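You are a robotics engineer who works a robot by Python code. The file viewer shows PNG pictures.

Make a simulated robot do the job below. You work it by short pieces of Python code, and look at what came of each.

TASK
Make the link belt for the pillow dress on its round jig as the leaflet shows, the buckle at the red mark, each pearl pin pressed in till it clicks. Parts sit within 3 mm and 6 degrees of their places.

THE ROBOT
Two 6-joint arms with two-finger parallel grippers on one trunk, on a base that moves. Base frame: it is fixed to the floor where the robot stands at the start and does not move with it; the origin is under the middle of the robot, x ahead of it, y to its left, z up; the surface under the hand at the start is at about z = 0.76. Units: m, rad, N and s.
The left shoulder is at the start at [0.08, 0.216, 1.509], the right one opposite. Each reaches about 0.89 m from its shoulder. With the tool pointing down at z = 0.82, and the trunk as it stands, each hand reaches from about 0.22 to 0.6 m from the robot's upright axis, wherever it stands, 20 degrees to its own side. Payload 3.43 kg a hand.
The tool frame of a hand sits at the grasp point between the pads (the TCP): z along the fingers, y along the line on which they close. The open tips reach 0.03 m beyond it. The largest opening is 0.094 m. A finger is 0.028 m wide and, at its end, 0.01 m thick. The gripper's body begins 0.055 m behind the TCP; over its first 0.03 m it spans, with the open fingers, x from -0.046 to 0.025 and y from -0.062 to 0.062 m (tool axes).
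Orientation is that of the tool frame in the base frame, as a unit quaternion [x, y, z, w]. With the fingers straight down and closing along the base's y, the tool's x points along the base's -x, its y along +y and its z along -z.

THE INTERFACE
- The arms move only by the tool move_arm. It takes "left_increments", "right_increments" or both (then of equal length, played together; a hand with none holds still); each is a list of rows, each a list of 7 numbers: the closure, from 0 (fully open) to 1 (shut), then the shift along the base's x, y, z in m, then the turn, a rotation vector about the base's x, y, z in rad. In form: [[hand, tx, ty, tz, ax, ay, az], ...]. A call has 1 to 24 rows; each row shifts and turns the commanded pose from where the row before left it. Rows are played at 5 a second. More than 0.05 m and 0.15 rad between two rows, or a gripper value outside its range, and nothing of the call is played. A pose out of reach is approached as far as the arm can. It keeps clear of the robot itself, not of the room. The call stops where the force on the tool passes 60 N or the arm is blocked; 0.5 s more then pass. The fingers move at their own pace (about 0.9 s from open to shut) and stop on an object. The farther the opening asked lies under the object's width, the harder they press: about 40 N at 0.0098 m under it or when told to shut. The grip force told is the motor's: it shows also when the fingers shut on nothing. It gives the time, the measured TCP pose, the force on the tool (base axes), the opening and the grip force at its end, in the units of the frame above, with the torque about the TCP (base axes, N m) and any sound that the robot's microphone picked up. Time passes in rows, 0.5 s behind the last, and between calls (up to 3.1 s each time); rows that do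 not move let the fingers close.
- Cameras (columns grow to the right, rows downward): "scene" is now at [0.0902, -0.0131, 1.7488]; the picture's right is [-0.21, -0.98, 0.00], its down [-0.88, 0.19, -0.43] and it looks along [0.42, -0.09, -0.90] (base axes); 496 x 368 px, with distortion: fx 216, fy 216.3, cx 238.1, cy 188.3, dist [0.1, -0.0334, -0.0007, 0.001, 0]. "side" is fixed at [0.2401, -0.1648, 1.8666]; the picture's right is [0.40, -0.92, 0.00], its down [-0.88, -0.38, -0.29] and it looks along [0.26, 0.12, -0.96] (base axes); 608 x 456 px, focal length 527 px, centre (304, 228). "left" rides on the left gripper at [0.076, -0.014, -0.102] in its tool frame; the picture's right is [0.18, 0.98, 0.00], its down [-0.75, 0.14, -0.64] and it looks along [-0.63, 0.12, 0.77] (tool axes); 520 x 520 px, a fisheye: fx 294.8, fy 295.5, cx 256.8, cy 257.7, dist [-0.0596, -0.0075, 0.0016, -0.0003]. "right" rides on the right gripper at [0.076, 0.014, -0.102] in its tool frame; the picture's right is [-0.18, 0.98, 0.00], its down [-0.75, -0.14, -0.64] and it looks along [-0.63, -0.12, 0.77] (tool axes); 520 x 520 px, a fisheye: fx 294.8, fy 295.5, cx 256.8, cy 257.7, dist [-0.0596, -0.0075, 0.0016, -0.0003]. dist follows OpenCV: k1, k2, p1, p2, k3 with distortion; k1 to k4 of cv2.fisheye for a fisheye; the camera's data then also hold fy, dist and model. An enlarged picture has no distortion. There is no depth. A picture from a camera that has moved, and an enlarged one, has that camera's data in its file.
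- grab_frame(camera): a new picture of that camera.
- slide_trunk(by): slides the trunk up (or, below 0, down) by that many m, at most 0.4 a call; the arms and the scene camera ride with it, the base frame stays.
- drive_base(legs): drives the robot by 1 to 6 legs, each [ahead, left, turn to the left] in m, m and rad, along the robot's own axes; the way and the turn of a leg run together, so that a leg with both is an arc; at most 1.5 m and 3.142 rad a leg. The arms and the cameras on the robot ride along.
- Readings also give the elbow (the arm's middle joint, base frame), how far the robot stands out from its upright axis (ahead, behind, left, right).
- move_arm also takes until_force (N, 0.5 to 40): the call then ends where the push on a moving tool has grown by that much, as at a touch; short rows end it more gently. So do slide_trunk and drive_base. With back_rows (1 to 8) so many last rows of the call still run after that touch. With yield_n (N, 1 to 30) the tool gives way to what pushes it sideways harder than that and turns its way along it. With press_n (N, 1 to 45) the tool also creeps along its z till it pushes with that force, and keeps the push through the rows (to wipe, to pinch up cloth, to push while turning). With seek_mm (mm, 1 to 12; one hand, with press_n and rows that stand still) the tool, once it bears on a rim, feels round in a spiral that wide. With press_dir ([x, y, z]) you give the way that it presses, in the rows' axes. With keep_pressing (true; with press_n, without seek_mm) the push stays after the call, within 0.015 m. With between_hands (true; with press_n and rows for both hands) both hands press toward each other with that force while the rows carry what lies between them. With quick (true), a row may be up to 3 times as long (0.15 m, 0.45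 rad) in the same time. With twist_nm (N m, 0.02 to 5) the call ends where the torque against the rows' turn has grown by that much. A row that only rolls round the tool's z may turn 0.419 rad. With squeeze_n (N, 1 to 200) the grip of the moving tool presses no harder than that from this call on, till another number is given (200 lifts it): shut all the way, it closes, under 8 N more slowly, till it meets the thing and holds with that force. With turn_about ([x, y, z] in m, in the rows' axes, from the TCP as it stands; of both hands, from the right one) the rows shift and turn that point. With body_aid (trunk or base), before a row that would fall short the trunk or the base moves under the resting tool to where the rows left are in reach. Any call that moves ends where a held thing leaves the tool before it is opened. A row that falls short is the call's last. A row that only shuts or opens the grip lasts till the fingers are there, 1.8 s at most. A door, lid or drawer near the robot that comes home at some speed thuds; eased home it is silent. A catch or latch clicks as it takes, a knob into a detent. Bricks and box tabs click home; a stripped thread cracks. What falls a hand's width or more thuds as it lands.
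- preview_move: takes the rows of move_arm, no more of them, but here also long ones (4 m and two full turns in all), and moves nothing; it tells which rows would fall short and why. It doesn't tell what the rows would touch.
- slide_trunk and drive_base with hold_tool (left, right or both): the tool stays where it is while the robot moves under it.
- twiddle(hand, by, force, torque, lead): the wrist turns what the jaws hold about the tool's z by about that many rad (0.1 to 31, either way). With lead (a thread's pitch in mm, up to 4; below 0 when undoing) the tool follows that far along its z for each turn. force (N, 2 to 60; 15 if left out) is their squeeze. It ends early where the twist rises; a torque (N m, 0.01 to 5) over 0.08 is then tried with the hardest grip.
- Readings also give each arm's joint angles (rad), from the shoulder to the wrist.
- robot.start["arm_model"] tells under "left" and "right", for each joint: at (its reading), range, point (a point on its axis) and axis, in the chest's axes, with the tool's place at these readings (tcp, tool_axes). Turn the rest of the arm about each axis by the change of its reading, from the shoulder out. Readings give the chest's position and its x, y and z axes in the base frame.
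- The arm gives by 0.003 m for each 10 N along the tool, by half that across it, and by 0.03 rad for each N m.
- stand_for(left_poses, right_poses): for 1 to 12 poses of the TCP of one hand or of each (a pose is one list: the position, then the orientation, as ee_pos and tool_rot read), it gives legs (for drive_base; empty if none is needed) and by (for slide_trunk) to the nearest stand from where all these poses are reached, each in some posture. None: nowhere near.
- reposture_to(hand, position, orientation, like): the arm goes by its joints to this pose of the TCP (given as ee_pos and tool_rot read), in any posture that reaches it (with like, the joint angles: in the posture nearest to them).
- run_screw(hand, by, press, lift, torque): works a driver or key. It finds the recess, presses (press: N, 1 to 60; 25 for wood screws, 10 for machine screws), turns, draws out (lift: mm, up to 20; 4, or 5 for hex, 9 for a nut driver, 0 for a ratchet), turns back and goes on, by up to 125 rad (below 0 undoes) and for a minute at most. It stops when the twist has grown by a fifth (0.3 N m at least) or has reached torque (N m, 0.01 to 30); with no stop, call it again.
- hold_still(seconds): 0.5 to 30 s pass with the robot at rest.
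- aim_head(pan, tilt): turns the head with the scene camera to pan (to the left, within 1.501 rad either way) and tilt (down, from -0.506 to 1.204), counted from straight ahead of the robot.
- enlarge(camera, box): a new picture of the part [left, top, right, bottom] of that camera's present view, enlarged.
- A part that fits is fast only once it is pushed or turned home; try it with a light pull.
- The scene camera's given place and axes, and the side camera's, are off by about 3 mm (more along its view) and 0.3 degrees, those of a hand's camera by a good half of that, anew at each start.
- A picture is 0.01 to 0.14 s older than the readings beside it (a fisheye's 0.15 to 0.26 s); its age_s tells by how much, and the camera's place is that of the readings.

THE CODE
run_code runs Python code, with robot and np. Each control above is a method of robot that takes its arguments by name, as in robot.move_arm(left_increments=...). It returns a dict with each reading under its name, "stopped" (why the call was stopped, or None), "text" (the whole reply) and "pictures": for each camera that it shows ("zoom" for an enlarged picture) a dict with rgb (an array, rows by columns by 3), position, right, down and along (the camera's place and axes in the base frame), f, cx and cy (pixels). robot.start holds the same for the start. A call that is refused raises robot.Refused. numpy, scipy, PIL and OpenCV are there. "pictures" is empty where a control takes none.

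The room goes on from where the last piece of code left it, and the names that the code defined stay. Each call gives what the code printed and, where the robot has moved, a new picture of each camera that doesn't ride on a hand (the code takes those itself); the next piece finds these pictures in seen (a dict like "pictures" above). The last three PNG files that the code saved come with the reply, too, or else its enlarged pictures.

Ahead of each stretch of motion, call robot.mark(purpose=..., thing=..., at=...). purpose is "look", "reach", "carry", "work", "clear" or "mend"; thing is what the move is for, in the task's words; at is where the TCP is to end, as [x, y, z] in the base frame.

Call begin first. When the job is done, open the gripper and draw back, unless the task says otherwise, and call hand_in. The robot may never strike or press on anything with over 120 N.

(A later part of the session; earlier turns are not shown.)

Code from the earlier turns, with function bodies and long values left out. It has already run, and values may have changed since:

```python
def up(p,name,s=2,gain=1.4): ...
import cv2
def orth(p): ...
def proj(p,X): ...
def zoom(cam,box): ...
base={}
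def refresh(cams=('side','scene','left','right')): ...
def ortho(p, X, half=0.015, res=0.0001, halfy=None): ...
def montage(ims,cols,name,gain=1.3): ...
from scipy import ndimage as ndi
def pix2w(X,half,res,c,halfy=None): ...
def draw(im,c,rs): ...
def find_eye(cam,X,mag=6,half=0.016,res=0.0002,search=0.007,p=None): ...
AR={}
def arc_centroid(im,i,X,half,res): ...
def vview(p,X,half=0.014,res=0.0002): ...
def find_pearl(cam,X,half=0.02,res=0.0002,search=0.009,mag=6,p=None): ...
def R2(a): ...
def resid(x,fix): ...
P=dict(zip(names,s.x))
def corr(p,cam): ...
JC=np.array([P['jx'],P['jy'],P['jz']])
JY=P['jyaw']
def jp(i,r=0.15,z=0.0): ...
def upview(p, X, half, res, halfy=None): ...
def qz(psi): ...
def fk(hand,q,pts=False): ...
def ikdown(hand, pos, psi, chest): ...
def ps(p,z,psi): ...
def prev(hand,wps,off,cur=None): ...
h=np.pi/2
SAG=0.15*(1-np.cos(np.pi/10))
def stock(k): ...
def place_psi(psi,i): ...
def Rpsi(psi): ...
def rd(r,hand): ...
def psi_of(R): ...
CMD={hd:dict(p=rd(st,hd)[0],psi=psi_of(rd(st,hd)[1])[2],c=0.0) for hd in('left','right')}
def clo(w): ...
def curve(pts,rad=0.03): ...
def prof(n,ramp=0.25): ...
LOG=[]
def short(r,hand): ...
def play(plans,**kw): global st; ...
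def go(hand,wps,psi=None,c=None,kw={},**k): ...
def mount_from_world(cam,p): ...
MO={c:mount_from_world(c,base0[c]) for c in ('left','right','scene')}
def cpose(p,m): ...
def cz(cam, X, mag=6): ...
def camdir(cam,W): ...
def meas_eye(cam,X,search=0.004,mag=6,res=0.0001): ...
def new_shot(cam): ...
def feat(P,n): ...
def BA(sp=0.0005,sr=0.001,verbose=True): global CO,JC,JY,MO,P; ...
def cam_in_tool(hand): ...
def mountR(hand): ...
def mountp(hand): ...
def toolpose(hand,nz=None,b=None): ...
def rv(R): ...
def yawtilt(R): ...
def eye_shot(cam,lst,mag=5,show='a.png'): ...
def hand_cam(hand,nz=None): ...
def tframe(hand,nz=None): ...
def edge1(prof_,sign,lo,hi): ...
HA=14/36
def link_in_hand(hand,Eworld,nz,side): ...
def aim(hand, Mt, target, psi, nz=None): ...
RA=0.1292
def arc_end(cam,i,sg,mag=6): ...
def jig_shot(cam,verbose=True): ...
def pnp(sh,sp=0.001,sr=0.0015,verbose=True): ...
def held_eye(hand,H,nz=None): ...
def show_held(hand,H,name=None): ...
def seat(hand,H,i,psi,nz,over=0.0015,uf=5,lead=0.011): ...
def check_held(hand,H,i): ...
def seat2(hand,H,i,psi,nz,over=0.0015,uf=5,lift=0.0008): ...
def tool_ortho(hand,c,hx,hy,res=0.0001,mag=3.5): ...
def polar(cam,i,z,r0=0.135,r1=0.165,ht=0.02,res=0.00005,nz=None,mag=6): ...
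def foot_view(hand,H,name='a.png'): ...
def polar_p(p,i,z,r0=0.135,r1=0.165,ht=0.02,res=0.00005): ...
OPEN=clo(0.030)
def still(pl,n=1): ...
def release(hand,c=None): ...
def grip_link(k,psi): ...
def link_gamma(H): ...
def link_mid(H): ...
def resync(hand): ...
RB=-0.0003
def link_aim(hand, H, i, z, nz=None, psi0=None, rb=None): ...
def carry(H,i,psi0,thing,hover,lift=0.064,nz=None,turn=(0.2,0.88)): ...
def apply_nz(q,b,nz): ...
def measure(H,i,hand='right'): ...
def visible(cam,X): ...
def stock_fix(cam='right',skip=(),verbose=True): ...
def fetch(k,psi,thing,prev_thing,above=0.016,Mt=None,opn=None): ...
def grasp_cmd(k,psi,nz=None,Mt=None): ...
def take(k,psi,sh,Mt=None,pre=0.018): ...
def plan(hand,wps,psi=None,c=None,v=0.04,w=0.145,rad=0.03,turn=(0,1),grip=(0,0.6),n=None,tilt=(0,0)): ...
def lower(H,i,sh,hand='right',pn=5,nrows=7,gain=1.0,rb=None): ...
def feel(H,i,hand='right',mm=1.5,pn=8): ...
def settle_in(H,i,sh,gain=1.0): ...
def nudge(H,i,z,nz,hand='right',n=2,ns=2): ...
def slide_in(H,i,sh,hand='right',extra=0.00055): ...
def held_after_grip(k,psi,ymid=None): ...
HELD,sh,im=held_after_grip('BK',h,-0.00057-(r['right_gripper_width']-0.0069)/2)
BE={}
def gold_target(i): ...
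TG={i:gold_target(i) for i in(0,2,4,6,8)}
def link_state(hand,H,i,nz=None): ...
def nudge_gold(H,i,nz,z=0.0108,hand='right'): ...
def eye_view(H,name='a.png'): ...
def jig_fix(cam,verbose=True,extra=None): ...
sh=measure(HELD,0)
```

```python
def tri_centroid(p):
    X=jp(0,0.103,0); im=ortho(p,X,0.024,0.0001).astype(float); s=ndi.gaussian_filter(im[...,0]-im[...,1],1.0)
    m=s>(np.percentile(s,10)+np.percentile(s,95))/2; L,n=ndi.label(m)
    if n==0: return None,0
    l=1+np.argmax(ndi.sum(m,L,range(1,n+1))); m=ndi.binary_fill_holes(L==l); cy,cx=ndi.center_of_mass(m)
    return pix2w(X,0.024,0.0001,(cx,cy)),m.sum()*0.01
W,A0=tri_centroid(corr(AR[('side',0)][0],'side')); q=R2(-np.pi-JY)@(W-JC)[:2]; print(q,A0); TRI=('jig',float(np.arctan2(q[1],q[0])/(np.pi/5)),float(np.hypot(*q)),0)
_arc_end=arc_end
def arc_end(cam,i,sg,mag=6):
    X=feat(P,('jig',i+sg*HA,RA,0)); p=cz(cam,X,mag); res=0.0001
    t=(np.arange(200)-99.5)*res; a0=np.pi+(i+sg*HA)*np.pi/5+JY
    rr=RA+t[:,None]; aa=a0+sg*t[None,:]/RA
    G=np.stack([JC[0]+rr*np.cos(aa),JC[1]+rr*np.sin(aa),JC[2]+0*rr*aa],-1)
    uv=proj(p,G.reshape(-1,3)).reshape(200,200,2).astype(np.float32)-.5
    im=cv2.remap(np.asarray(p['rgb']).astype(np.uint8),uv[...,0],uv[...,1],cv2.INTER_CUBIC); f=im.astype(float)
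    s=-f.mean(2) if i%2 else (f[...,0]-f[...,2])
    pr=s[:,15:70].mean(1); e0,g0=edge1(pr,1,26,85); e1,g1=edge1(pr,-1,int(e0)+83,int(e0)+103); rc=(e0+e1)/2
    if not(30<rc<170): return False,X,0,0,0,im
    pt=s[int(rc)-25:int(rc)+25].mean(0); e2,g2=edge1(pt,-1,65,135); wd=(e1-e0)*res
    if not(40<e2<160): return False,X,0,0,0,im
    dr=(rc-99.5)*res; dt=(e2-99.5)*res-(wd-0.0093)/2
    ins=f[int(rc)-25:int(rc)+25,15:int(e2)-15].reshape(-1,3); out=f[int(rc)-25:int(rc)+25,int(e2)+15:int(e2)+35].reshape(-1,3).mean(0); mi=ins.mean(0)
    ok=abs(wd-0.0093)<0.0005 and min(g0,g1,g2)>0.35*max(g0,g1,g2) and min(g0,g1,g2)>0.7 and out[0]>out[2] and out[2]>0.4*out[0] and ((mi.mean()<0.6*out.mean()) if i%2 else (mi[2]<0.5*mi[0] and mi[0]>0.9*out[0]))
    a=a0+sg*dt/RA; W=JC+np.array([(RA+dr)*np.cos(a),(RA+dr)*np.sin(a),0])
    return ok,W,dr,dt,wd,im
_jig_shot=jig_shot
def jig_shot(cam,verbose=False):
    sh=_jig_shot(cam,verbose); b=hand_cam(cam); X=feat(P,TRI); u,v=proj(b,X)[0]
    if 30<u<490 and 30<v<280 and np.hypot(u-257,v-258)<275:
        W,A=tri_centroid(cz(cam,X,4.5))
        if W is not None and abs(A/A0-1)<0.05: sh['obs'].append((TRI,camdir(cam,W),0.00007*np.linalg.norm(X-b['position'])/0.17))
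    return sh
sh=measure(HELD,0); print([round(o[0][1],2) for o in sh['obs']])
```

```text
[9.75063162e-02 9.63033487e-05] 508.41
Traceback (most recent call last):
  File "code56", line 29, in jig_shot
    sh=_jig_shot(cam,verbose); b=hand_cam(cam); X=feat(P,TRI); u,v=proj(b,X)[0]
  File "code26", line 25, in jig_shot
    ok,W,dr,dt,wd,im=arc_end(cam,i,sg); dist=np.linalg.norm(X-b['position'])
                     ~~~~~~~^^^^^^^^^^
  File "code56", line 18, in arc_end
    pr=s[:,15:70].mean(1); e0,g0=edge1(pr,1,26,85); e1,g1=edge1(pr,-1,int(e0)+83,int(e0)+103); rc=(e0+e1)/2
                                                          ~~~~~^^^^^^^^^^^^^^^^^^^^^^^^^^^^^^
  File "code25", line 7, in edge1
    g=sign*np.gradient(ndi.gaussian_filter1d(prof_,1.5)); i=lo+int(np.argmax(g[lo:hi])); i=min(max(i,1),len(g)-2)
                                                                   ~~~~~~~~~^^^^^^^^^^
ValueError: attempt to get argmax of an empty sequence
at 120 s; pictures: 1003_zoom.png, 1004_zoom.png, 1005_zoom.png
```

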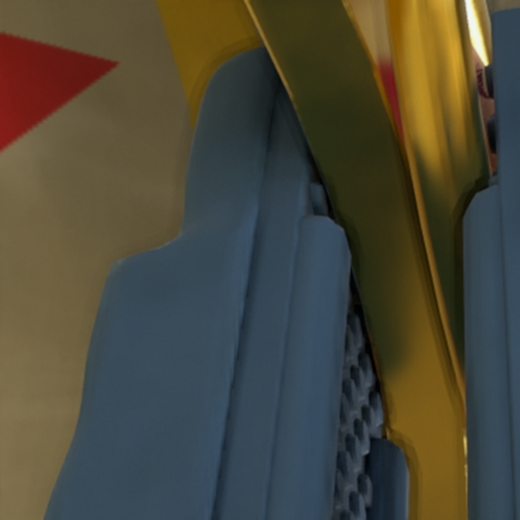

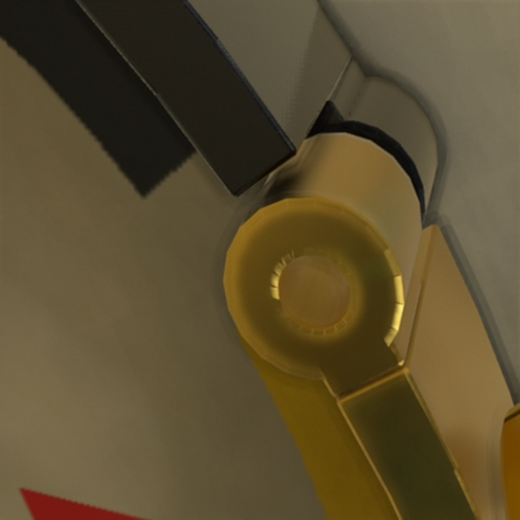

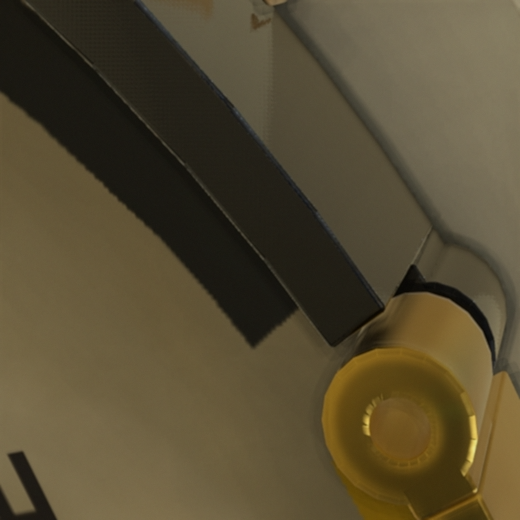

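```python
def edge1(prof_,sign,lo,hi):
    g=sign*np.gradient(ndi.gaussian_filter1d(prof_,1.5)); i=lo+int(np.argmax(g[lo:hi])); i=min(max(i,1),len(g)-2)
    den=g[i-1]-2*g[i]+g[i+1]; return i+(float(np.clip(0.5*(g[i-1]-g[i+1])/den,-0.5,0.5)) if den<0 else 0),g[i]
print(MO['right'])
sh=measure(HELD,0); print([round(o[0][1],2) for o in sh['obs']])
def eye_view(H,name='a.png'):
    tp,R=tframe('right'); up(cz('right',tp+R@(H['E']+[-0.005,0,0.01]),4),name,2,1.5)
eye_view(HELD)
```

```text
[ 4.75337622e-05 -2.13898875e-03 -7.92132942e-04 -2.11921910e-03
 -8.24408856e-04 -3.24796971e-03]
pnp n 6 nz [ 1.68 -3.76 -1.51  2.37 -0.57  1.17] res [0.7 0.3 1.2 0.6 0.4 0.3]
held eye shift [ 0.02 -0.02  0.  ] [7.2 2.9]
foot radial,tang,z mm [ 0.43  1.29 10.14] yaw 0.005 tilt [-0.0013 -0.0018] vis-cmd [ 1.2 -0.7 -0.9]
[1.39, 1.61, 2.39, 5.39, 5.61, 0.0]
at 120 s; pictures: a.png
```

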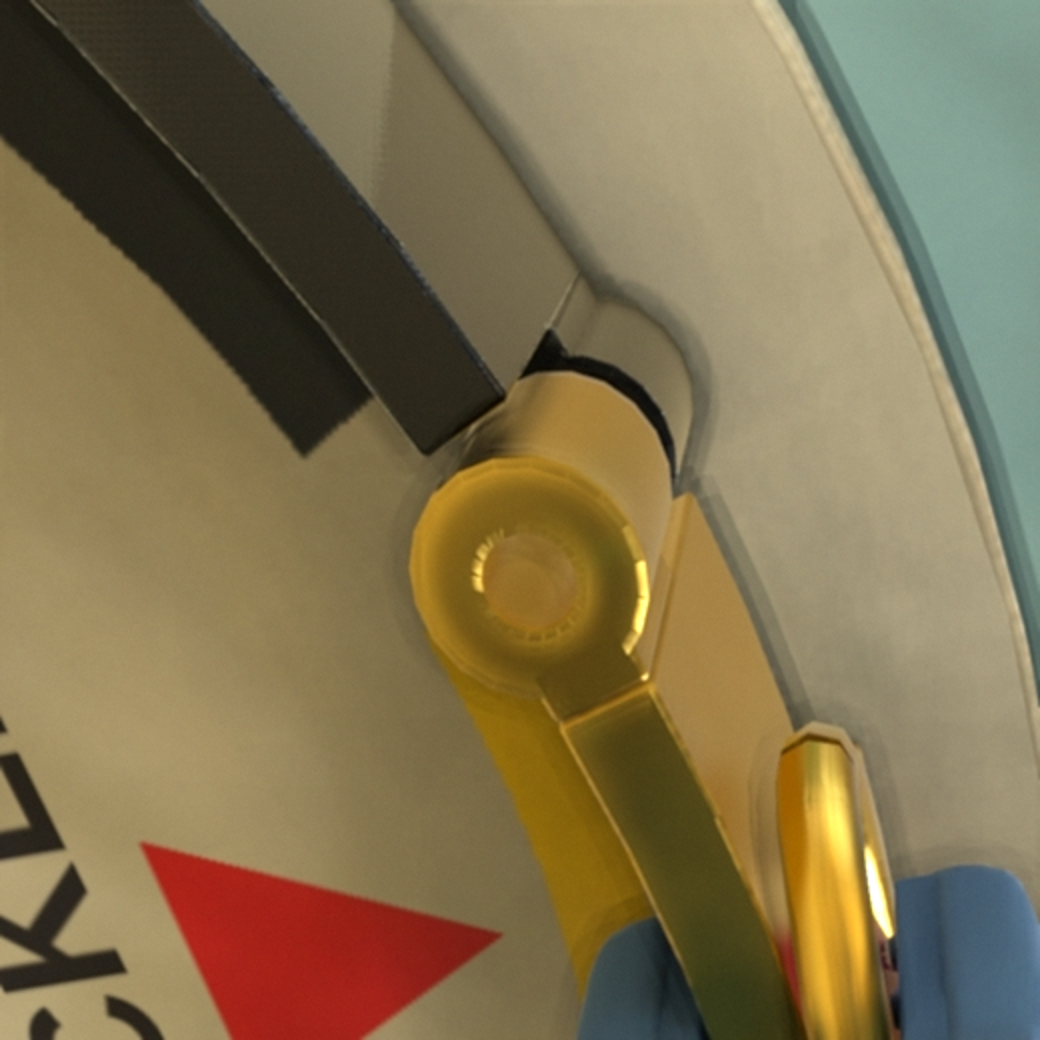

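```python
sh=lower(HELD,0,sh,gain=0.7)
if sh['e'][2]>0.0065: sh=slide_in(HELD,0,sh)
eye_view(HELD)
```

```text
corr [0.52 0.9 ] -0.0025
right t 121.4 pos [ 0.3998 -0.0755  0.8415] err mm [ 3.   0.1 -2.8] rot [-0.0028 -0.0028  0.0015] F [-0.5, -0.9, 5.3] T [-0.03, 0.01, 0.0] w 0.0129 gf 22.7 chest z 1.3818 stopped None ["right joints allow a turn about the tool's z of: [3.665, -2.094]"]
pnp n 6 nz [ 0.13 -3.73 -0.01  1.35  0.12 -0.34] res [0.7 0.2 1.  0.3 0.  0.3]
held eye shift [-0.03  0.    0.  ] [7.2  2.89]
foot radial,tang,z mm [-0.95 -0.18  7.71] yaw -0.0043 tilt [-0.0018 -0.0031] vis-cmd [ 2.  -0.1 -1.5]
slide [-1.2  -0.12]
right t 123.7 pos [ 0.3986 -0.0754  0.8331] err mm [ 3.   0.3 -9.4] rot [-0.0028 -0.0028  0.0015] F [1.9, 0.6, 1.5] T [0.06, -0.08, 0.01] w 0.0129 gf 23.0 chest z 1.3818 stopped None ["right joints allow a turn about the tool's z of: [3.665, -2.094]"]
pnp n 4 nz [-0.11 -1.55 -2.85  1.68  0.77 -0.13] res [0.2 0.6 0.5 0.1]
held eye shift [ 0.11 -0.04 -0.  ] [7.22 2.81]
foot radial,tang,z mm [-0.03 -0.06 -0.22] yaw -0.0031 tilt [-0.0005 -0.0032] vis-cmd [ 2.3 -0.1  2.1]
at 124 s; pictures: scene, side, a.png
```

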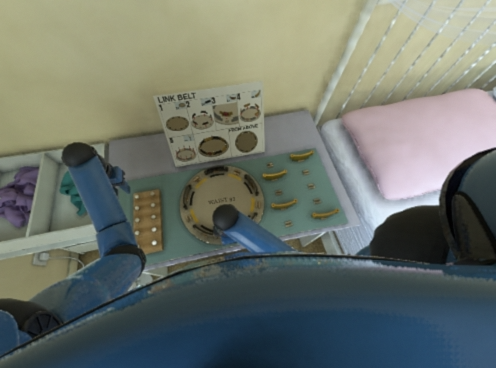

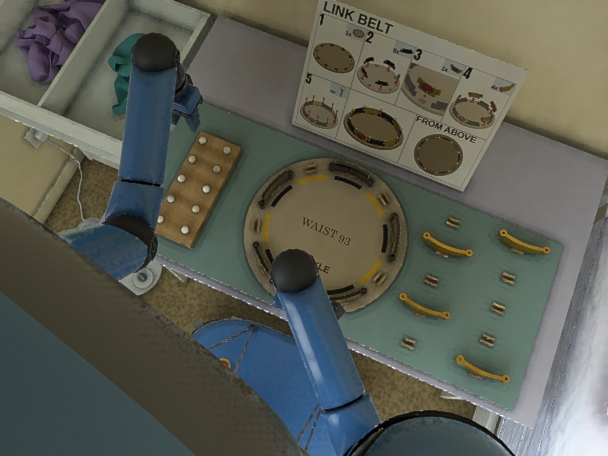

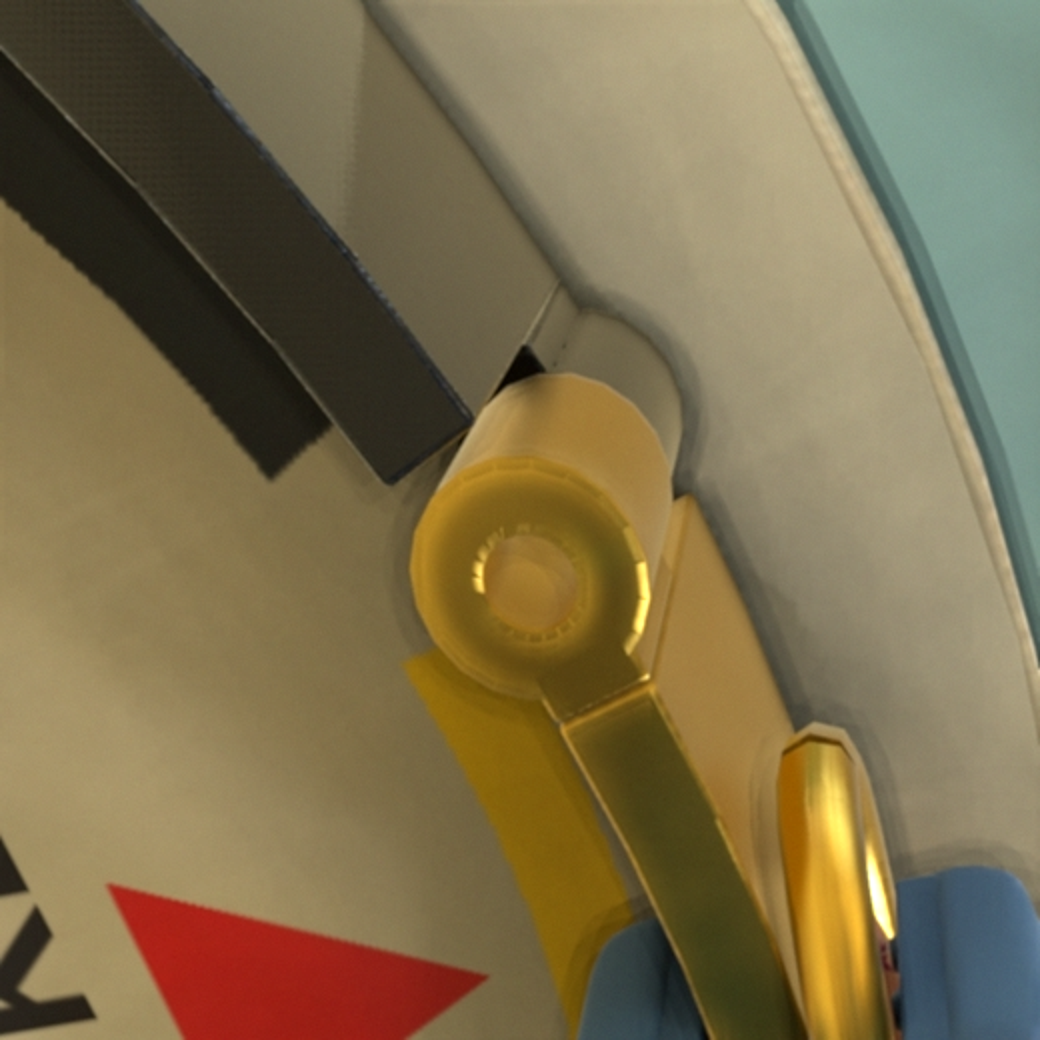

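```python
def fetch(k,psi,thing,prev_thing,above=0.016,Mt=None,opn=None,rel=None):
    hand='right'; s_=stock(k); opn=opn or OPEN
    robot.mark(purpose='clear',thing=prev_thing,at=(CMD[hand]['p']+[0,0,0.04]).tolist())
    release(hand,rel or OPEN); resync(hand); p0=CMD[hand]['p']
    tgt,ps_,tl,Mw=grasp_cmd(k,psi,np.array([-0.0003,-0.0016,-0.0007,0,0,0]),Mt); ps_=ps_+2*np.pi*np.round((psi-ps_)/(2*np.pi))
    robot.mark(purpose='reach',thing=thing,at=tgt.tolist())
    zt=0.89
    pl=still(plan(hand,[[p0[0],p0[1],zt],[tgt[0],tgt[1],zt-0.008],tgt+[0,0,above]],ps_,opn,v=0.04,rad=[0.022,0.022],turn=(0.2,0.82),tilt=tl*0.7),2)
    t=robot.preview_move(right_increments=pl[0][:24])['text']; print(len(pl[0]),t); assert 'every' in t
    r=play({hand:pl}); assert not r['stopped']
    refresh((hand,)); return stock_fix()
def take(k,psi,sh,Mt=None,pre=0.018):
    hand='right'; pc,ps_,tl,Mw=grasp_cmd(k,psi,sh['nz'],Mt); d=pc-CMD[hand]['p']; print('corr',(d*1000).round(2),round(ps_-CMD[hand]['psi'],4))
    assert np.abs(d[:2]).max()<0.007
    r=go(hand,[pc],ps_,clo(pre),n=3,grip=(0,1)); assert not r['stopped']
    r=play({hand:([[1.0,0,0,0,0,0,0]],dict(CMD[hand],c=1.0))},squeeze_n=25)
    H,sh,im=held_after_grip(k,psi); montage([im,show_held(hand,H)],2,'a.png',1.1)
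    return H,sh
sh=fetch('G1',h,'gold link','buckle',rel=clo(0.034))
HELD,sh=take('G1',h,sh)
```

```text
right t 124.5 pos [ 0.3979 -0.0741  0.8327] err mm [2.3 1.6 1.7] rot [-0.0042 -0.0014  0.0015] F [0.8, 0.1, 0.0] T [-0.01, 0.02, 0.0] w 0.0335 gf 0.1 chest z 1.3818 stopped None ["right joints allow a turn about the tool's z of: [3.665, -2.094]"]
13 every row is in reach
right t 127.2 pos [ 0.4748 -0.3182  0.8337] err mm [ 1.3  3.4 -1. ] rot [-0.0042 -0.0014  0.0043] F [0.0, 0.4, 0.4] T [0.04, 0.03, 0.01] w 0.0312 gf 0.0 chest z 1.3818 stopped None ["right joints allow a turn about the tool's z of: [4.712, -1.222]"]
[('G0', 1), ('G1', 0), ('G1', 1)]
pnp n 3 nz [ 0.65 -2.95 -1.28  0.28  0.15  1.19] res [0.3 0.3 0.2]
corr [  0.31  -0.38 -16.55] -0.0012
right t 128.3 pos [ 0.4757 -0.3187  0.8192] err mm [1.9 3.2 1. ] rot [-0.0014 -0.0014  0.0056] F [0.2, 0.4, -0.3] T [-0.01, 0.02, 0.01] w 0.0199 gf 0.0 chest z 1.3818 stopped None ["right joints allow a turn about the tool's z of: [4.712, -1.222]"]
right t 129.2 pos [ 0.4749 -0.3189  0.8188] err mm [1.1 3.  0.6] rot [0.     0.     0.0041] F [0.0, -1.2, 0.2] T [0.01, 0.01, -0.02] w 0.0066 gf 28.9 chest z 1.3818 stopped None ["right joints allow a turn about the tool's z of: [4.712, -1.222]"]
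no eyes
eye moved [1.09 2.7  0.  ] radii [7.18 2.89] E [43.87 -7.95  8.36] gamma -0.0008
at 129 s; pictures: scene, side, a.png
```

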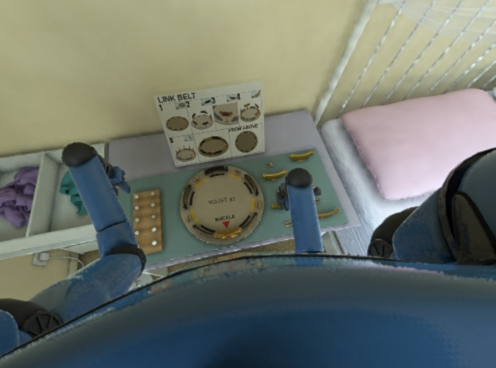

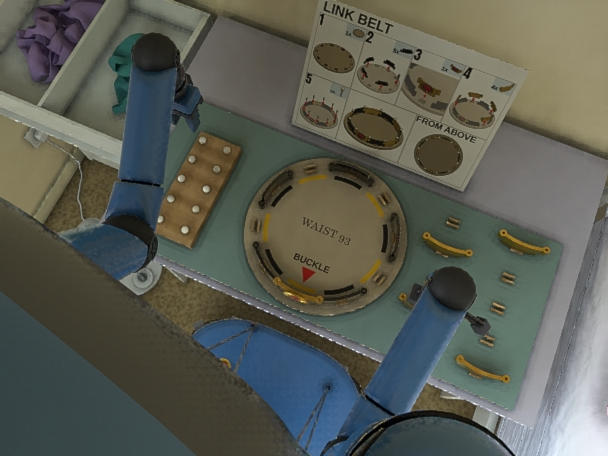

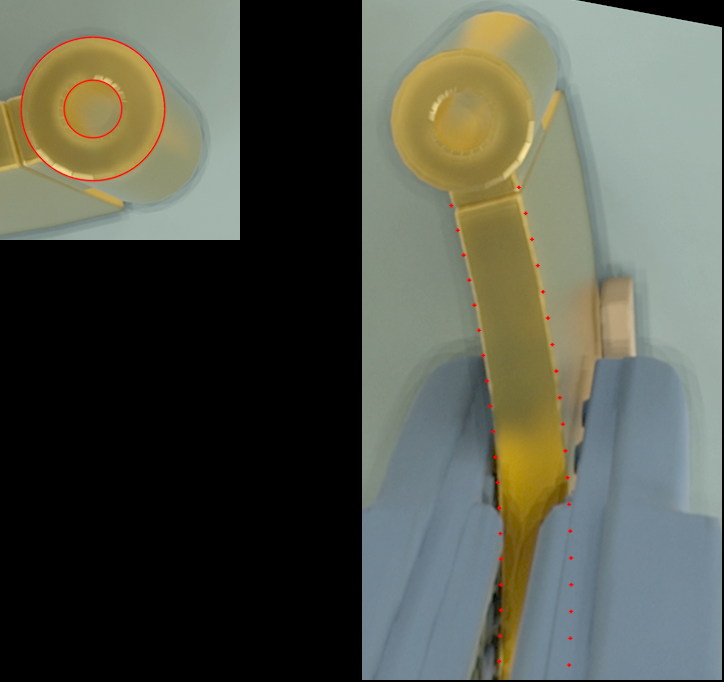

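```python
NZ0=np.array([0.0,-0.002,-0.001,0,0,0])
def place_gold(H,i,psi,nz):
    sh=carry(H,i,place_psi(psi,i),'gold link',0.028,lift=0.068,nz=nz,turn=(0.17,0.88))
    assert len(sh['obs'])>=3
    sh=nudge_gold(H,i,sh['nz'])
    if sh['e'][2]<0.014 and len(sh['obs'])>=3:
        sh=lower(H,i,sh,gain=0.65)
        if sh['e'][2]>0.0065: sh=slide_in(H,i,sh)
    eye_view(H); return sh
def nudge_gold(H,i,nz,z=0.0108,hand='right'):
    a=np.pi+i*np.pi/5+JY; e,yaw=link_state(hand,H,i,nz)
    d=-R2(a)@(e[:2]-[RB,0]); nd=np.linalg.norm(d); d*=max(0.6,1-0.0004/max(nd,1e-6)); dp=-0.6*yaw; z1=min(0,0.0235-e[2]); rem=z-e[2]-z1
    print('corr',(d*1000).round(2),round(dp,4))
    rows=[[1.0,d[0],d[1],z1,0,0,dp]]+[[1.0,0,0,rem*f,0,0,0] for f in(0.35,0.4,0.25)]+[[1.0,0,0,0,0,0,0]]*2
    r=play({hand:([[float(x) for x in q] for q in rows],dict(p=CMD[hand]['p']+[d[0],d[1],z-e[2]],psi=CMD[hand]['psi']+dp,c=1.0))},until_force=5)
    if r['stopped']: resync(hand)
    return measure(H,i)
sh=place_gold(HELD,8,h,NZ0)
```

```text
19 every row is in reach
right t 133.1 pos [0.5053 0.0685 0.8577] err mm [ 2.1  2.9 -2.9] rot [-0.0003 -0.002   0.0014] F [0.2, 0.1, -0.8] T [0.0, 0.0, -0.01] w 0.0067 gf 27.7 chest z 1.3818 stopped None ["right joints allow a turn about the tool's z of: [2.443, -3.491]"]
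pnp n 8 nz [-1.44 -1.7  -0.13 -1.21 -1.35  0.44] res [0.9 0.5 0.9 0.9 0.9 0.3 1.2 2.4]
held eye shift [-0.07 -0.2   0.  ] [7.17 2.86]
foot radial,tang,z mm [ 1.86  1.07 26.75] yaw 0.0009 tilt [-0.0006 -0.001 ] vis-cmd [ 0.3  3.5 -0.9]
corr [ 1.4  -1.44] -0.0005
right t 134.5 pos [0.5082 0.0658 0.8447] err mm [3.6 1.6 0. ] rot [-0.0003 -0.002   0.002 ] F [0.0, -0.7, -0.3] T [0.02, -0.03, -0.01] w 0.0067 gf 27.9 chest z 1.3818 stopped None ["right joints allow a turn about the tool's z of: [2.443, -3.491]"]
pnp n 7 nz [-0.36 -1.67 -0.16  0.45  0.54 -0.13] res [1.  0.6 0.1 0.7 0.6 1.3 2.5]
held eye shift [-0.06  0.02  0.  ] [7.2  2.87]
foot radial,tang,z mm [-2.13 -0.05 11.46] yaw 0.001 tilt [-0.0012 -0.0007] vis-cmd [ 1.1  1.5 -0.2]
corr [-0.4   1.12] -0.0005
right t 136.1 pos [0.5069 0.0662 0.8406] err mm [ 2.7  0.9 -4.1] rot [-0.0023 -0.0017  0.0025] F [-1.2, -1.0, 4.5] T [-0.09, 0.02, 0.02] w 0.0067 gf 27.8 chest z 1.3818 stopped None ["right joints allow a turn about the tool's z of: [2.443, -3.491]"]
pnp n 7 nz [-2.24 -0.58 -0.78  0.23  0.07 -0.54] res [0.9 0.5 0.2 0.9 0.4 1.1 2.4]
held eye shift [ 0.03 -0.01 -0.  ] [7.2  2.86]
foot radial,tang,z mm [-1.07  0.55  7.68] yaw 0.0011 tilt [-0.0021 -0.0012] vis-cmd [0.6 1.2 1.2]
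slide [-0.04  1.37]
right t 138.1 pos [0.5073 0.0687 0.8322] err mm [ 3.1  2.1 -7.3] rot [-0.0043 -0.0014  0.0005] F [-1.1, -3.4, 6.3] T [-0.15, 0.02, 0.02] w 0.0067 gf 28.0 chest z 1.3818 stopped None ["right joints allow a turn about the tool's z of: [2.443, -3.491]"]
pnp n 6 nz [-1.86 -2.4  -1.03  1.48  0.08  1.85] res [1.  0.4 0.8 0.7 1.4 2.9]
held eye shift [ 0.02 -0.02  0.  ] [7.21 2.83]
foot radial,tang,z mm [-0.02  0.14  0.03] yaw 0.0013 tilt [-0.0031 -0.0017] vis-cmd [0.7 1.  0.1]
at 138 s; pictures: scene, side, a.png
```

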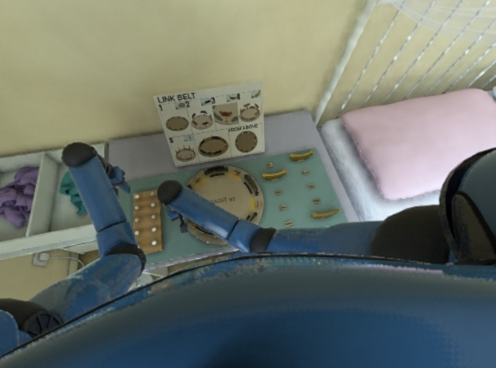

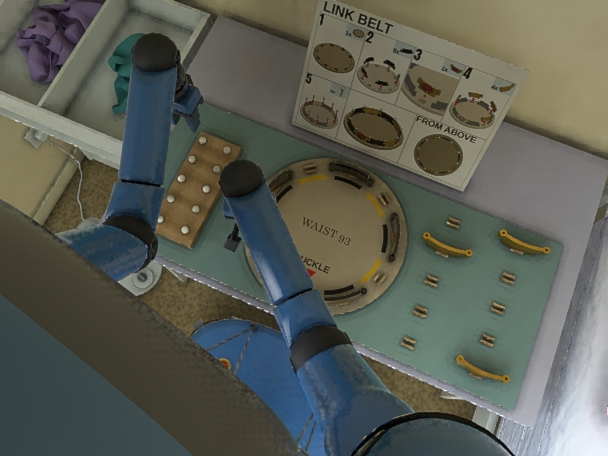

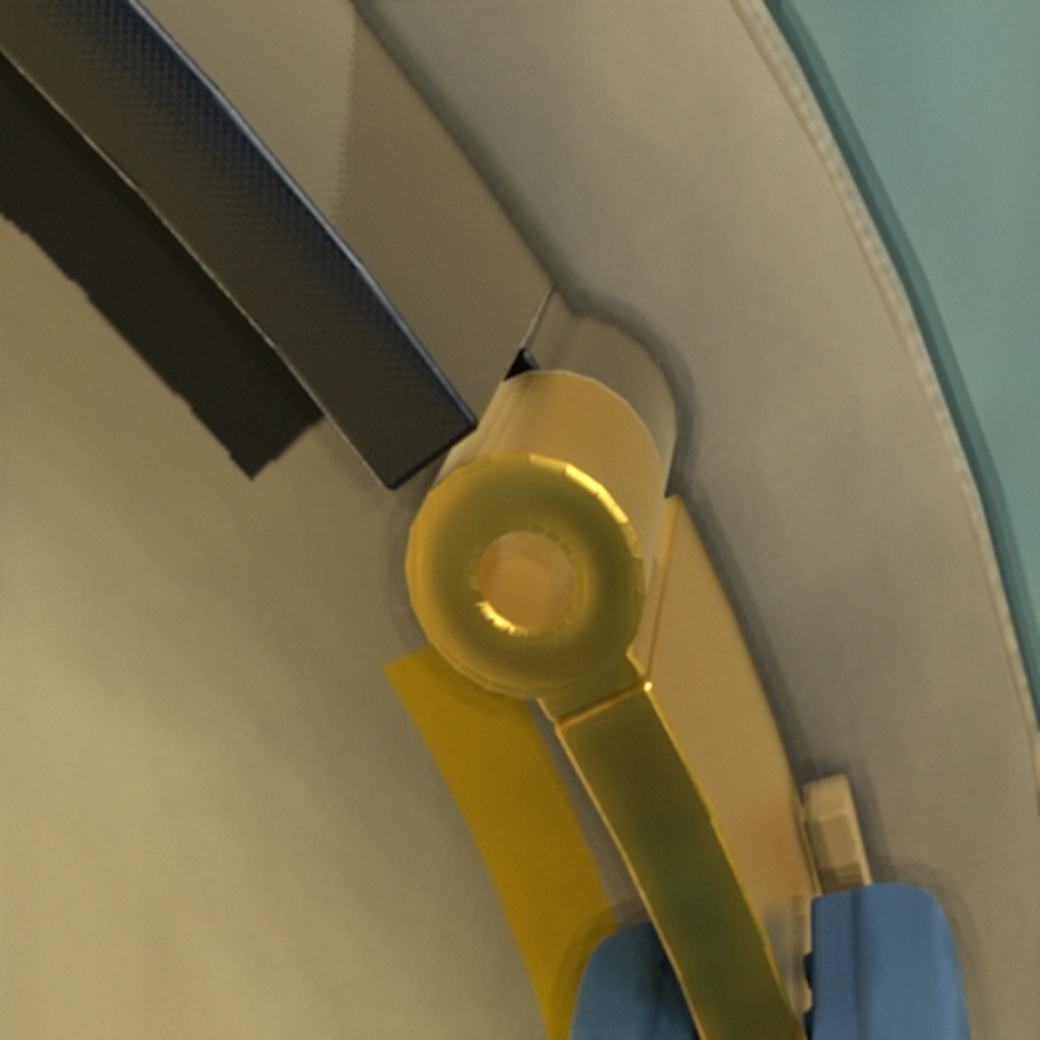

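```python
sh=fetch('G0',h,'gold link','gold link')
HELD,sh=take('G0',h,sh)
for r_ in LOG[-12:]: print(r_['clock'],r_['chest position'],r_['chest axes'][2],r_['chest axes'][0][1])
```

```text
right t 139.8 pos [0.5076 0.0688 0.8319] err mm [ 3.4  2.2 -1. ] rot [-0.0043 -0.0014  0.0005] F [0.0, -0.1, 0.1] T [0.01, -0.01, -0.01] w 0.0298 gf 0.1 chest z 1.3817 stopped None ["right joints allow a turn about the tool's z of: [2.443, -3.491]"]
18 every row is in reach
right t 143.4 pos [ 0.6155 -0.3219  0.835 ] err mm [2.2 2.  0.3] rot [ 0.0042 -0.0014  0.004 ] F [0.1, -0.2, 0.2] T [0.01, 0.02, 0.01] w 0.0298 gf 0.0 chest z 1.3817 stopped None ["right joints allow a turn about the tool's z of: [4.538, -1.222]"]
[('G0', 1), ('G2', 0)]
pnp n 2 nz [ 0.6  -2.19 -1.75  0.7   0.2  -0.39] res [0.5 0.3]
corr [  0.19   2.64 -15.08] 0.0005
right t 144.5 pos [ 0.6164 -0.3202  0.8176] err mm [ 2.9  1.1 -2. ] rot [ 0.0071 -0.0014  0.0035] F [0.2, -0.2, 0.1] T [0.01, 0.02, 0.01] w 0.0179 gf 0.1 chest z 1.3817 stopped None ["right joints allow a turn about the tool's z of: [4.538, -1.222]"]
right t 145.4 pos [ 0.6166 -0.3211  0.8169] err mm [ 3.1  0.2 -2.7] rot [ 0.0057 -0.0028  0.0064] F [0.1, -0.6, -0.1] T [0.04, -0.02, -0.01] w 0.0068 gf 29.7 chest z 1.3817 stopped None ["right joints allow a turn about the tool's z of: [4.538, -1.222]"]
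[('G2', 0)]
pnp n 1 nz [-0.11 -1.62 -1.61  0.44 -0.29  0.25] res [0.2]
eye moved [ 1.06 -0.05  0.  ] radii [7.16 2.87] E [43.99 -8.01  6.63] gamma -0.0021
124.5 [0.1178, -0.0603, 1.3818] [0.0, 0.0001, 1.0] 0.0015
127.2 [0.1179, -0.0603, 1.3818] [0.0001, 0.0, 1.0] 0.0015
128.3 [0.118, -0.0603, 1.3818] [0.0002, 0.0, 1.0] 0.0015
129.2 [0.1179, -0.0603, 1.3818] [0.0001, 0.0, 1.0] 0.0015
133.1 [0.1181, -0.0601, 1.3818] [0.0002, 0.0002, 1.0] 0.0015
134.5 [0.1181, -0.0602, 1.3818] [0.0003, 0.0001, 1.0] 0.0015
136.1 [0.1177, -0.0605, 1.3818] [-0.0001, -0.0001, 1.0] 0.0015
138.1 [0.117, -0.0608, 1.3818] [-0.0004, -0.0006, 1.0] 0.0014
139.8 [0.1175, -0.0609, 1.3817] [0.0002, 0.0001, 1.0] 0.0015
143.4 [0.1174, -0.0612, 1.3817] [0.0002, -0.0001, 1.0] 0.0015
144.5 [0.1176, -0.061, 1.3817] [0.0003, 0.0, 1.0] 0.0015
145.4 [0.1175, -0.061, 1.3817] [0.0002, 0.0, 1.0] 0.0015
at 145 s; pictures: scene, side, a.png
```

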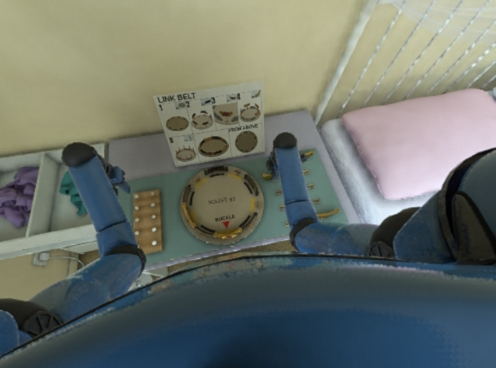

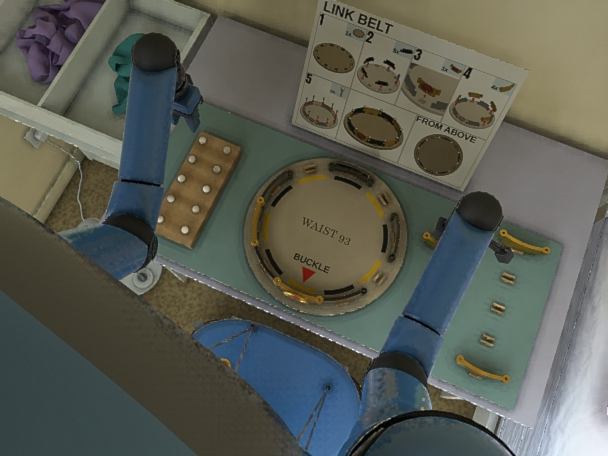

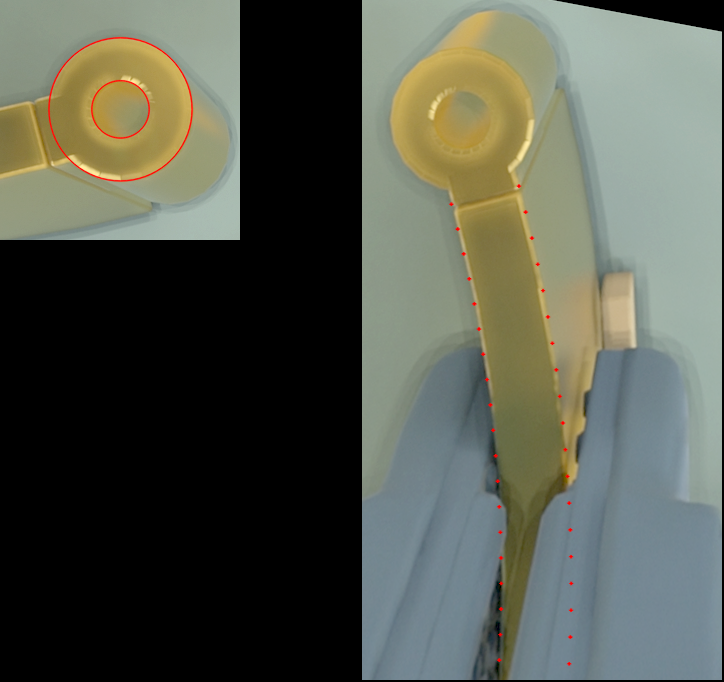

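```python
sh=place_gold(HELD,6,h,sh['nz'])
```

```text
30 every row is in reach
right t 152.0 pos [0.6721 0.0132 0.8578] err mm [ 1.7  0.5 -3.8] rot [-0.008  -0.0019  0.0043] F [1.0, 0.1, -0.4] T [0.0, -0.02, -0.02] w 0.0067 gf 29.8 chest z 1.3817 stopped None ["right joints allow a turn about the tool's z of: [1.396, -4.363]"]
pnp n 7 nz [ 0.17 -0.78 -0.36  1.31  0.94 -0.47] res [0.6 0.8 0.3 1.5 1.6 0.5 0.3]
held eye shift [-0.03 -0.17  0.  ] [7.17 2.86]
foot radial,tang,z mm [ 0.93  3.2  27.08] yaw 0.0033 tilt [-0.004   0.0057] vis-cmd [ 2.1  3.4 -3.2]
corr [ 0.77 -2.93] -0.002
right t 153.4 pos [0.674  0.0097 0.8422] err mm [ 2.8 -0.  -3.1] rot [-0.008  -0.0019  0.0063] F [-0.5, 1.2, 0.2] T [0.02, -0.01, 0.01] w 0.0067 gf 30.0 chest z 1.3817 stopped None ["right joints allow a turn about the tool's z of: [1.396, -4.363]"]
pnp n 6 nz [ 0.44 -0.37  0.18  0.66  0.12  1.04] res [0.9 0.5 0.5 1.6 1.4 0.3]
held eye shift [-0.04  0.03 -0.  ] [7.21 2.88]
foot radial,tang,z mm [-0.59 -0.44 11.48] yaw 0.0029 tilt [-0.0034  0.0061] vis-cmd [ 2.3  2.5 -2.5]
corr [-0.02  0.34] -0.0014
right t 155.1 pos [0.6737 0.0103 0.8308] err mm [  2.5   0.2 -14.5] rot [-0.0053 -0.0028  0.0095] F [-0.1, 0.9, 4.7] T [0.05, -0.02, 0.01] w 0.0067 gf 29.9 chest z 1.3802 stopped None ["right joints allow a turn about the tool's z of: [1.396, -4.363]"]
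pnp n 5 nz [ 1.06  0.16  0.   -0.41 -0.97  0.24] res [1.3 0.2 1.  1.9 2.1]
held eye shift [ 0.02 -0.    0.  ] [7.2  2.87]
foot radial,tang,z mm [0.08 0.45 0.49] yaw 0.0028 tilt [-0.0034  0.005 ] vis-cmd [2.2 3.2 1.1]
at 155 s; pictures: scene, side, a.png
```

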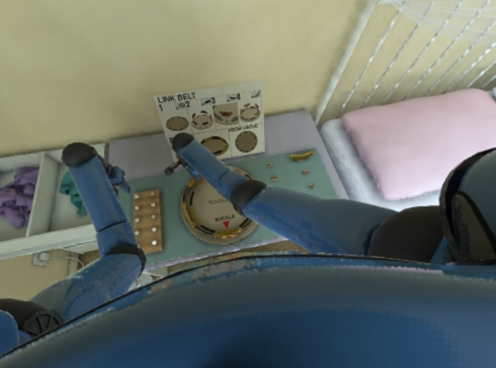

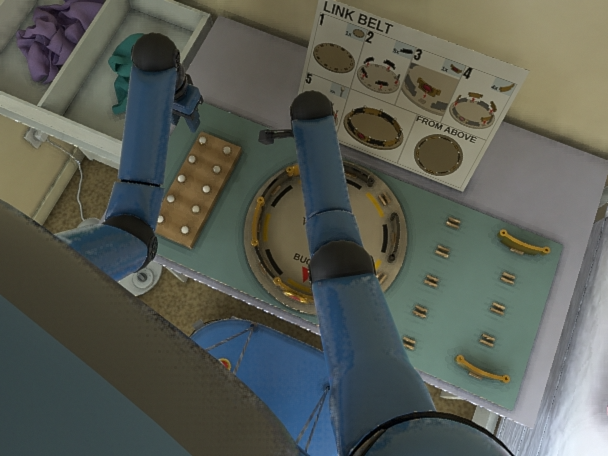

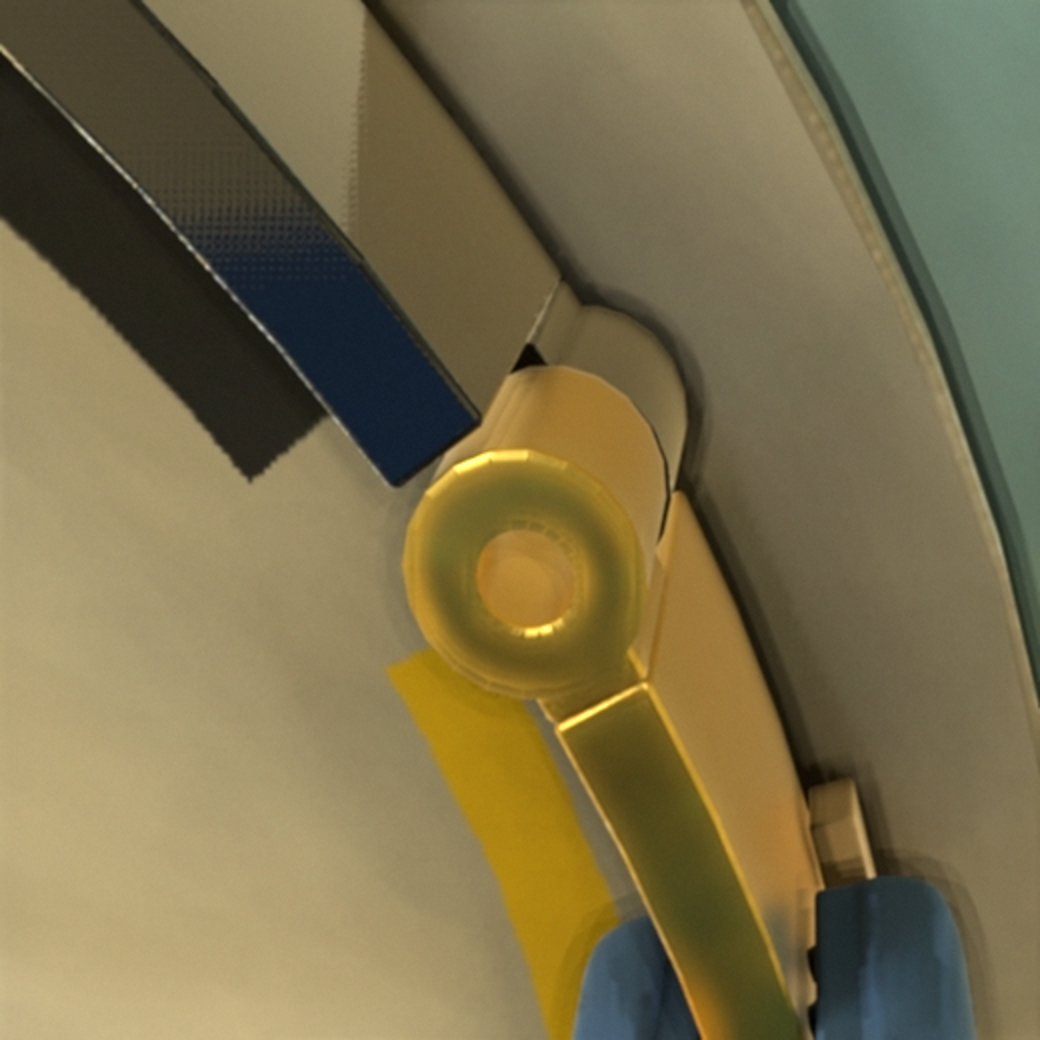

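```python
_sf=stock_fix
def stock_fix(cam='right',skip=(),verbose=True):
    sh=_sf(cam,skip,verbose)
    if not sh['obs']: sh['nz']=NZ0.copy()
    return sh
sh=fetch('G3',-h,'gold link','gold link')
HELD,sh=take('G3',-h,sh)
```

```text
right t 156.8 pos [0.674  0.0104 0.8303] err mm [ 2.8  0.3 -0.4] rot [-0.008  -0.002   0.0078] F [0.8, -0.4, 0.5] T [0.0, 0.01, -0.02] w 0.0296 gf 0.0 chest z 1.3811 stopped None ["right joints allow a turn about the tool's z of: [1.396, -4.363]"]
22 every row is in reach
right t 161.2 pos [ 0.4077 -0.4709  0.8316] err mm [ 3.5 -1.4 -3.1] rot [-0.0042  0.0014 -0.0005] F [-0.7, -0.4, 0.7] T [0.01, -0.02, -0.03] w 0.0296 gf 0.1 chest z 1.3811 stopped None ["right joints allow a turn about the tool's z of: [2.094, -3.84]"]
[('G3', 0)]
pnp n 1 nz [ 0.91  0.32  0.19 -0.11  0.22  0.1 ] res [0.1]
corr [ -2.35   3.09 -12.74] 0.0052
right t 162.1 pos [ 0.4053 -0.4667  0.819 ] err mm [ 3.5 -0.2 -3. ] rot [0.0042 0.0014 0.0042] F [-0.4, -0.5, -0.1] T [-0.04, 0.0, 0.0] w 0.0177 gf 0.1 chest z 1.3811 stopped None ["right joints allow a turn about the tool's z of: [2.094, -3.84]"]
right t 163.1 pos [ 0.4049 -0.4666  0.8188] err mm [ 3.1 -0.1 -3.2] rot [0.0042 0.0014 0.0042] F [-0.3, 0.5, 0.0] T [0.0, -0.03, 0.0] w 0.0068 gf 31.1 chest z 1.3811 stopped None ["right joints allow a turn about the tool's z of: [2.094, -3.84]"]
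no eyes
eye moved [-0.49  3.09  0.  ] radii [7.15 2.86] E [43.64  6.17  8.23] gamma -0.0022
at 163 s; pictures: scene, side, a.png
```

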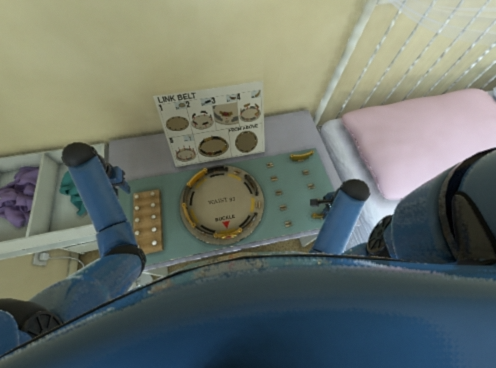

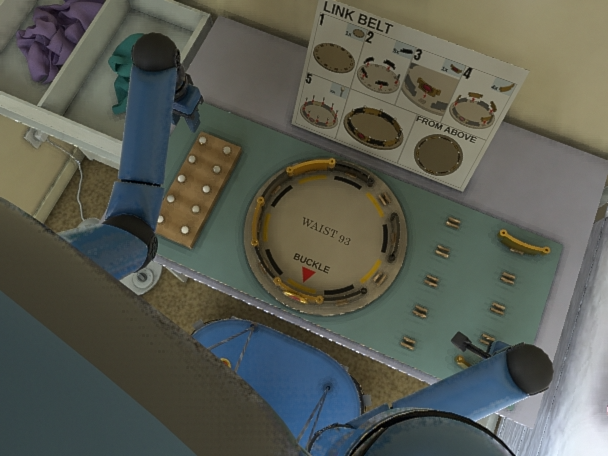

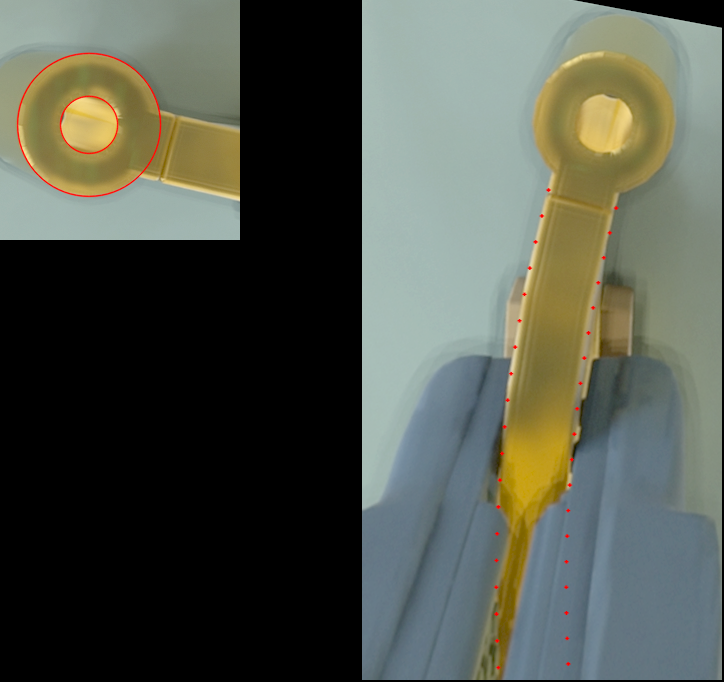

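```python
sh=place_gold(HELD,2,-h,np.array([0.0005,0.0003,0.0003,0,0,0]))
```

```text
16 every row is in reach
right t 166.4 pos [ 0.5024 -0.22    0.8611] err mm [ 2.  -0.7 -2.4] rot [-0.002  -0.0003  0.0064] F [0.5, -0.8, -1.4] T [0.01, 0.0, 0.0] w 0.0068 gf 31.2 chest z 1.3811 stopped None ["right joints allow a turn about the tool's z of: [2.443, -3.491]"]
pnp n 13 nz [-0.85 -0.55  0.24 -0.96 -0.24 -1.6 ] res [1.1 1.  1.1 0.8 1.6 1.3 0.1 0.3 0.8 0.5 0.9 0.5 2.1]
held eye shift [ 0.07  0.07 -0.  ] [7.13 2.86]
foot radial,tang,z mm [ 1.95 -2.27 29.54] yaw 0.0008 tilt [-0.0023  0.0018] vis-cmd [ 1.3  1.3 -1. ]
corr [2.5  1.25] -0.0005
right t 167.8 pos [ 0.5062 -0.2185  0.8427] err mm [ 3.3 -0.5 -2. ] rot [-0.002  -0.0003  0.0069] F [0.9, 0.0, -0.9] T [0.02, -0.01, 0.0] w 0.0068 gf 31.3 chest z 1.3811 stopped None ["right joints allow a turn about the tool's z of: [2.443, -3.491]"]
pnp n 9 nz [-0.55 -0.75  0.57 -0.09 -0.85  0.07] res [1.1 1.1 0.7 1.2 0.4 1.1 1.  0.9 0.2]
held eye shift [-0.02 -0.01  0.  ] [7.14 2.72]
foot radial,tang,z mm [-0.8   0.16  9.7 ] yaw -0.0004 tilt [-0.0007  0.0017] vis-cmd [ 2.   1.8 -2.1]
corr [-0.2  -0.28] 0.0002
right t 169.5 pos [ 0.5057 -0.2178  0.8335] err mm [  3.    0.5 -11.2] rot [ 0.0003 -0.002   0.0067] F [-0.5, 0.7, 4.9] T [0.12, 0.06, -0.03] w 0.0068 gf 31.2 chest z 1.3815 stopped None ["right joints allow a turn about the tool's z of: [2.443, -3.491]"]
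pnp n 7 nz [-0.32 -0.57  0.97 -0.03 -1.14  0.13] res [0.8 1.2 0.7 0.5 0.9 0.5 0.3]
held eye shift [ 0.04 -0.03  0.  ] [7.13 2.77]
foot radial,tang,z mm [-0.37 -0.49  0.55] yaw 0.0 tilt [-0.0002  0.0009] vis-cmd [ 1.4  1.8 -0.1]
at 170 s; pictures: scene, side, a.png
```

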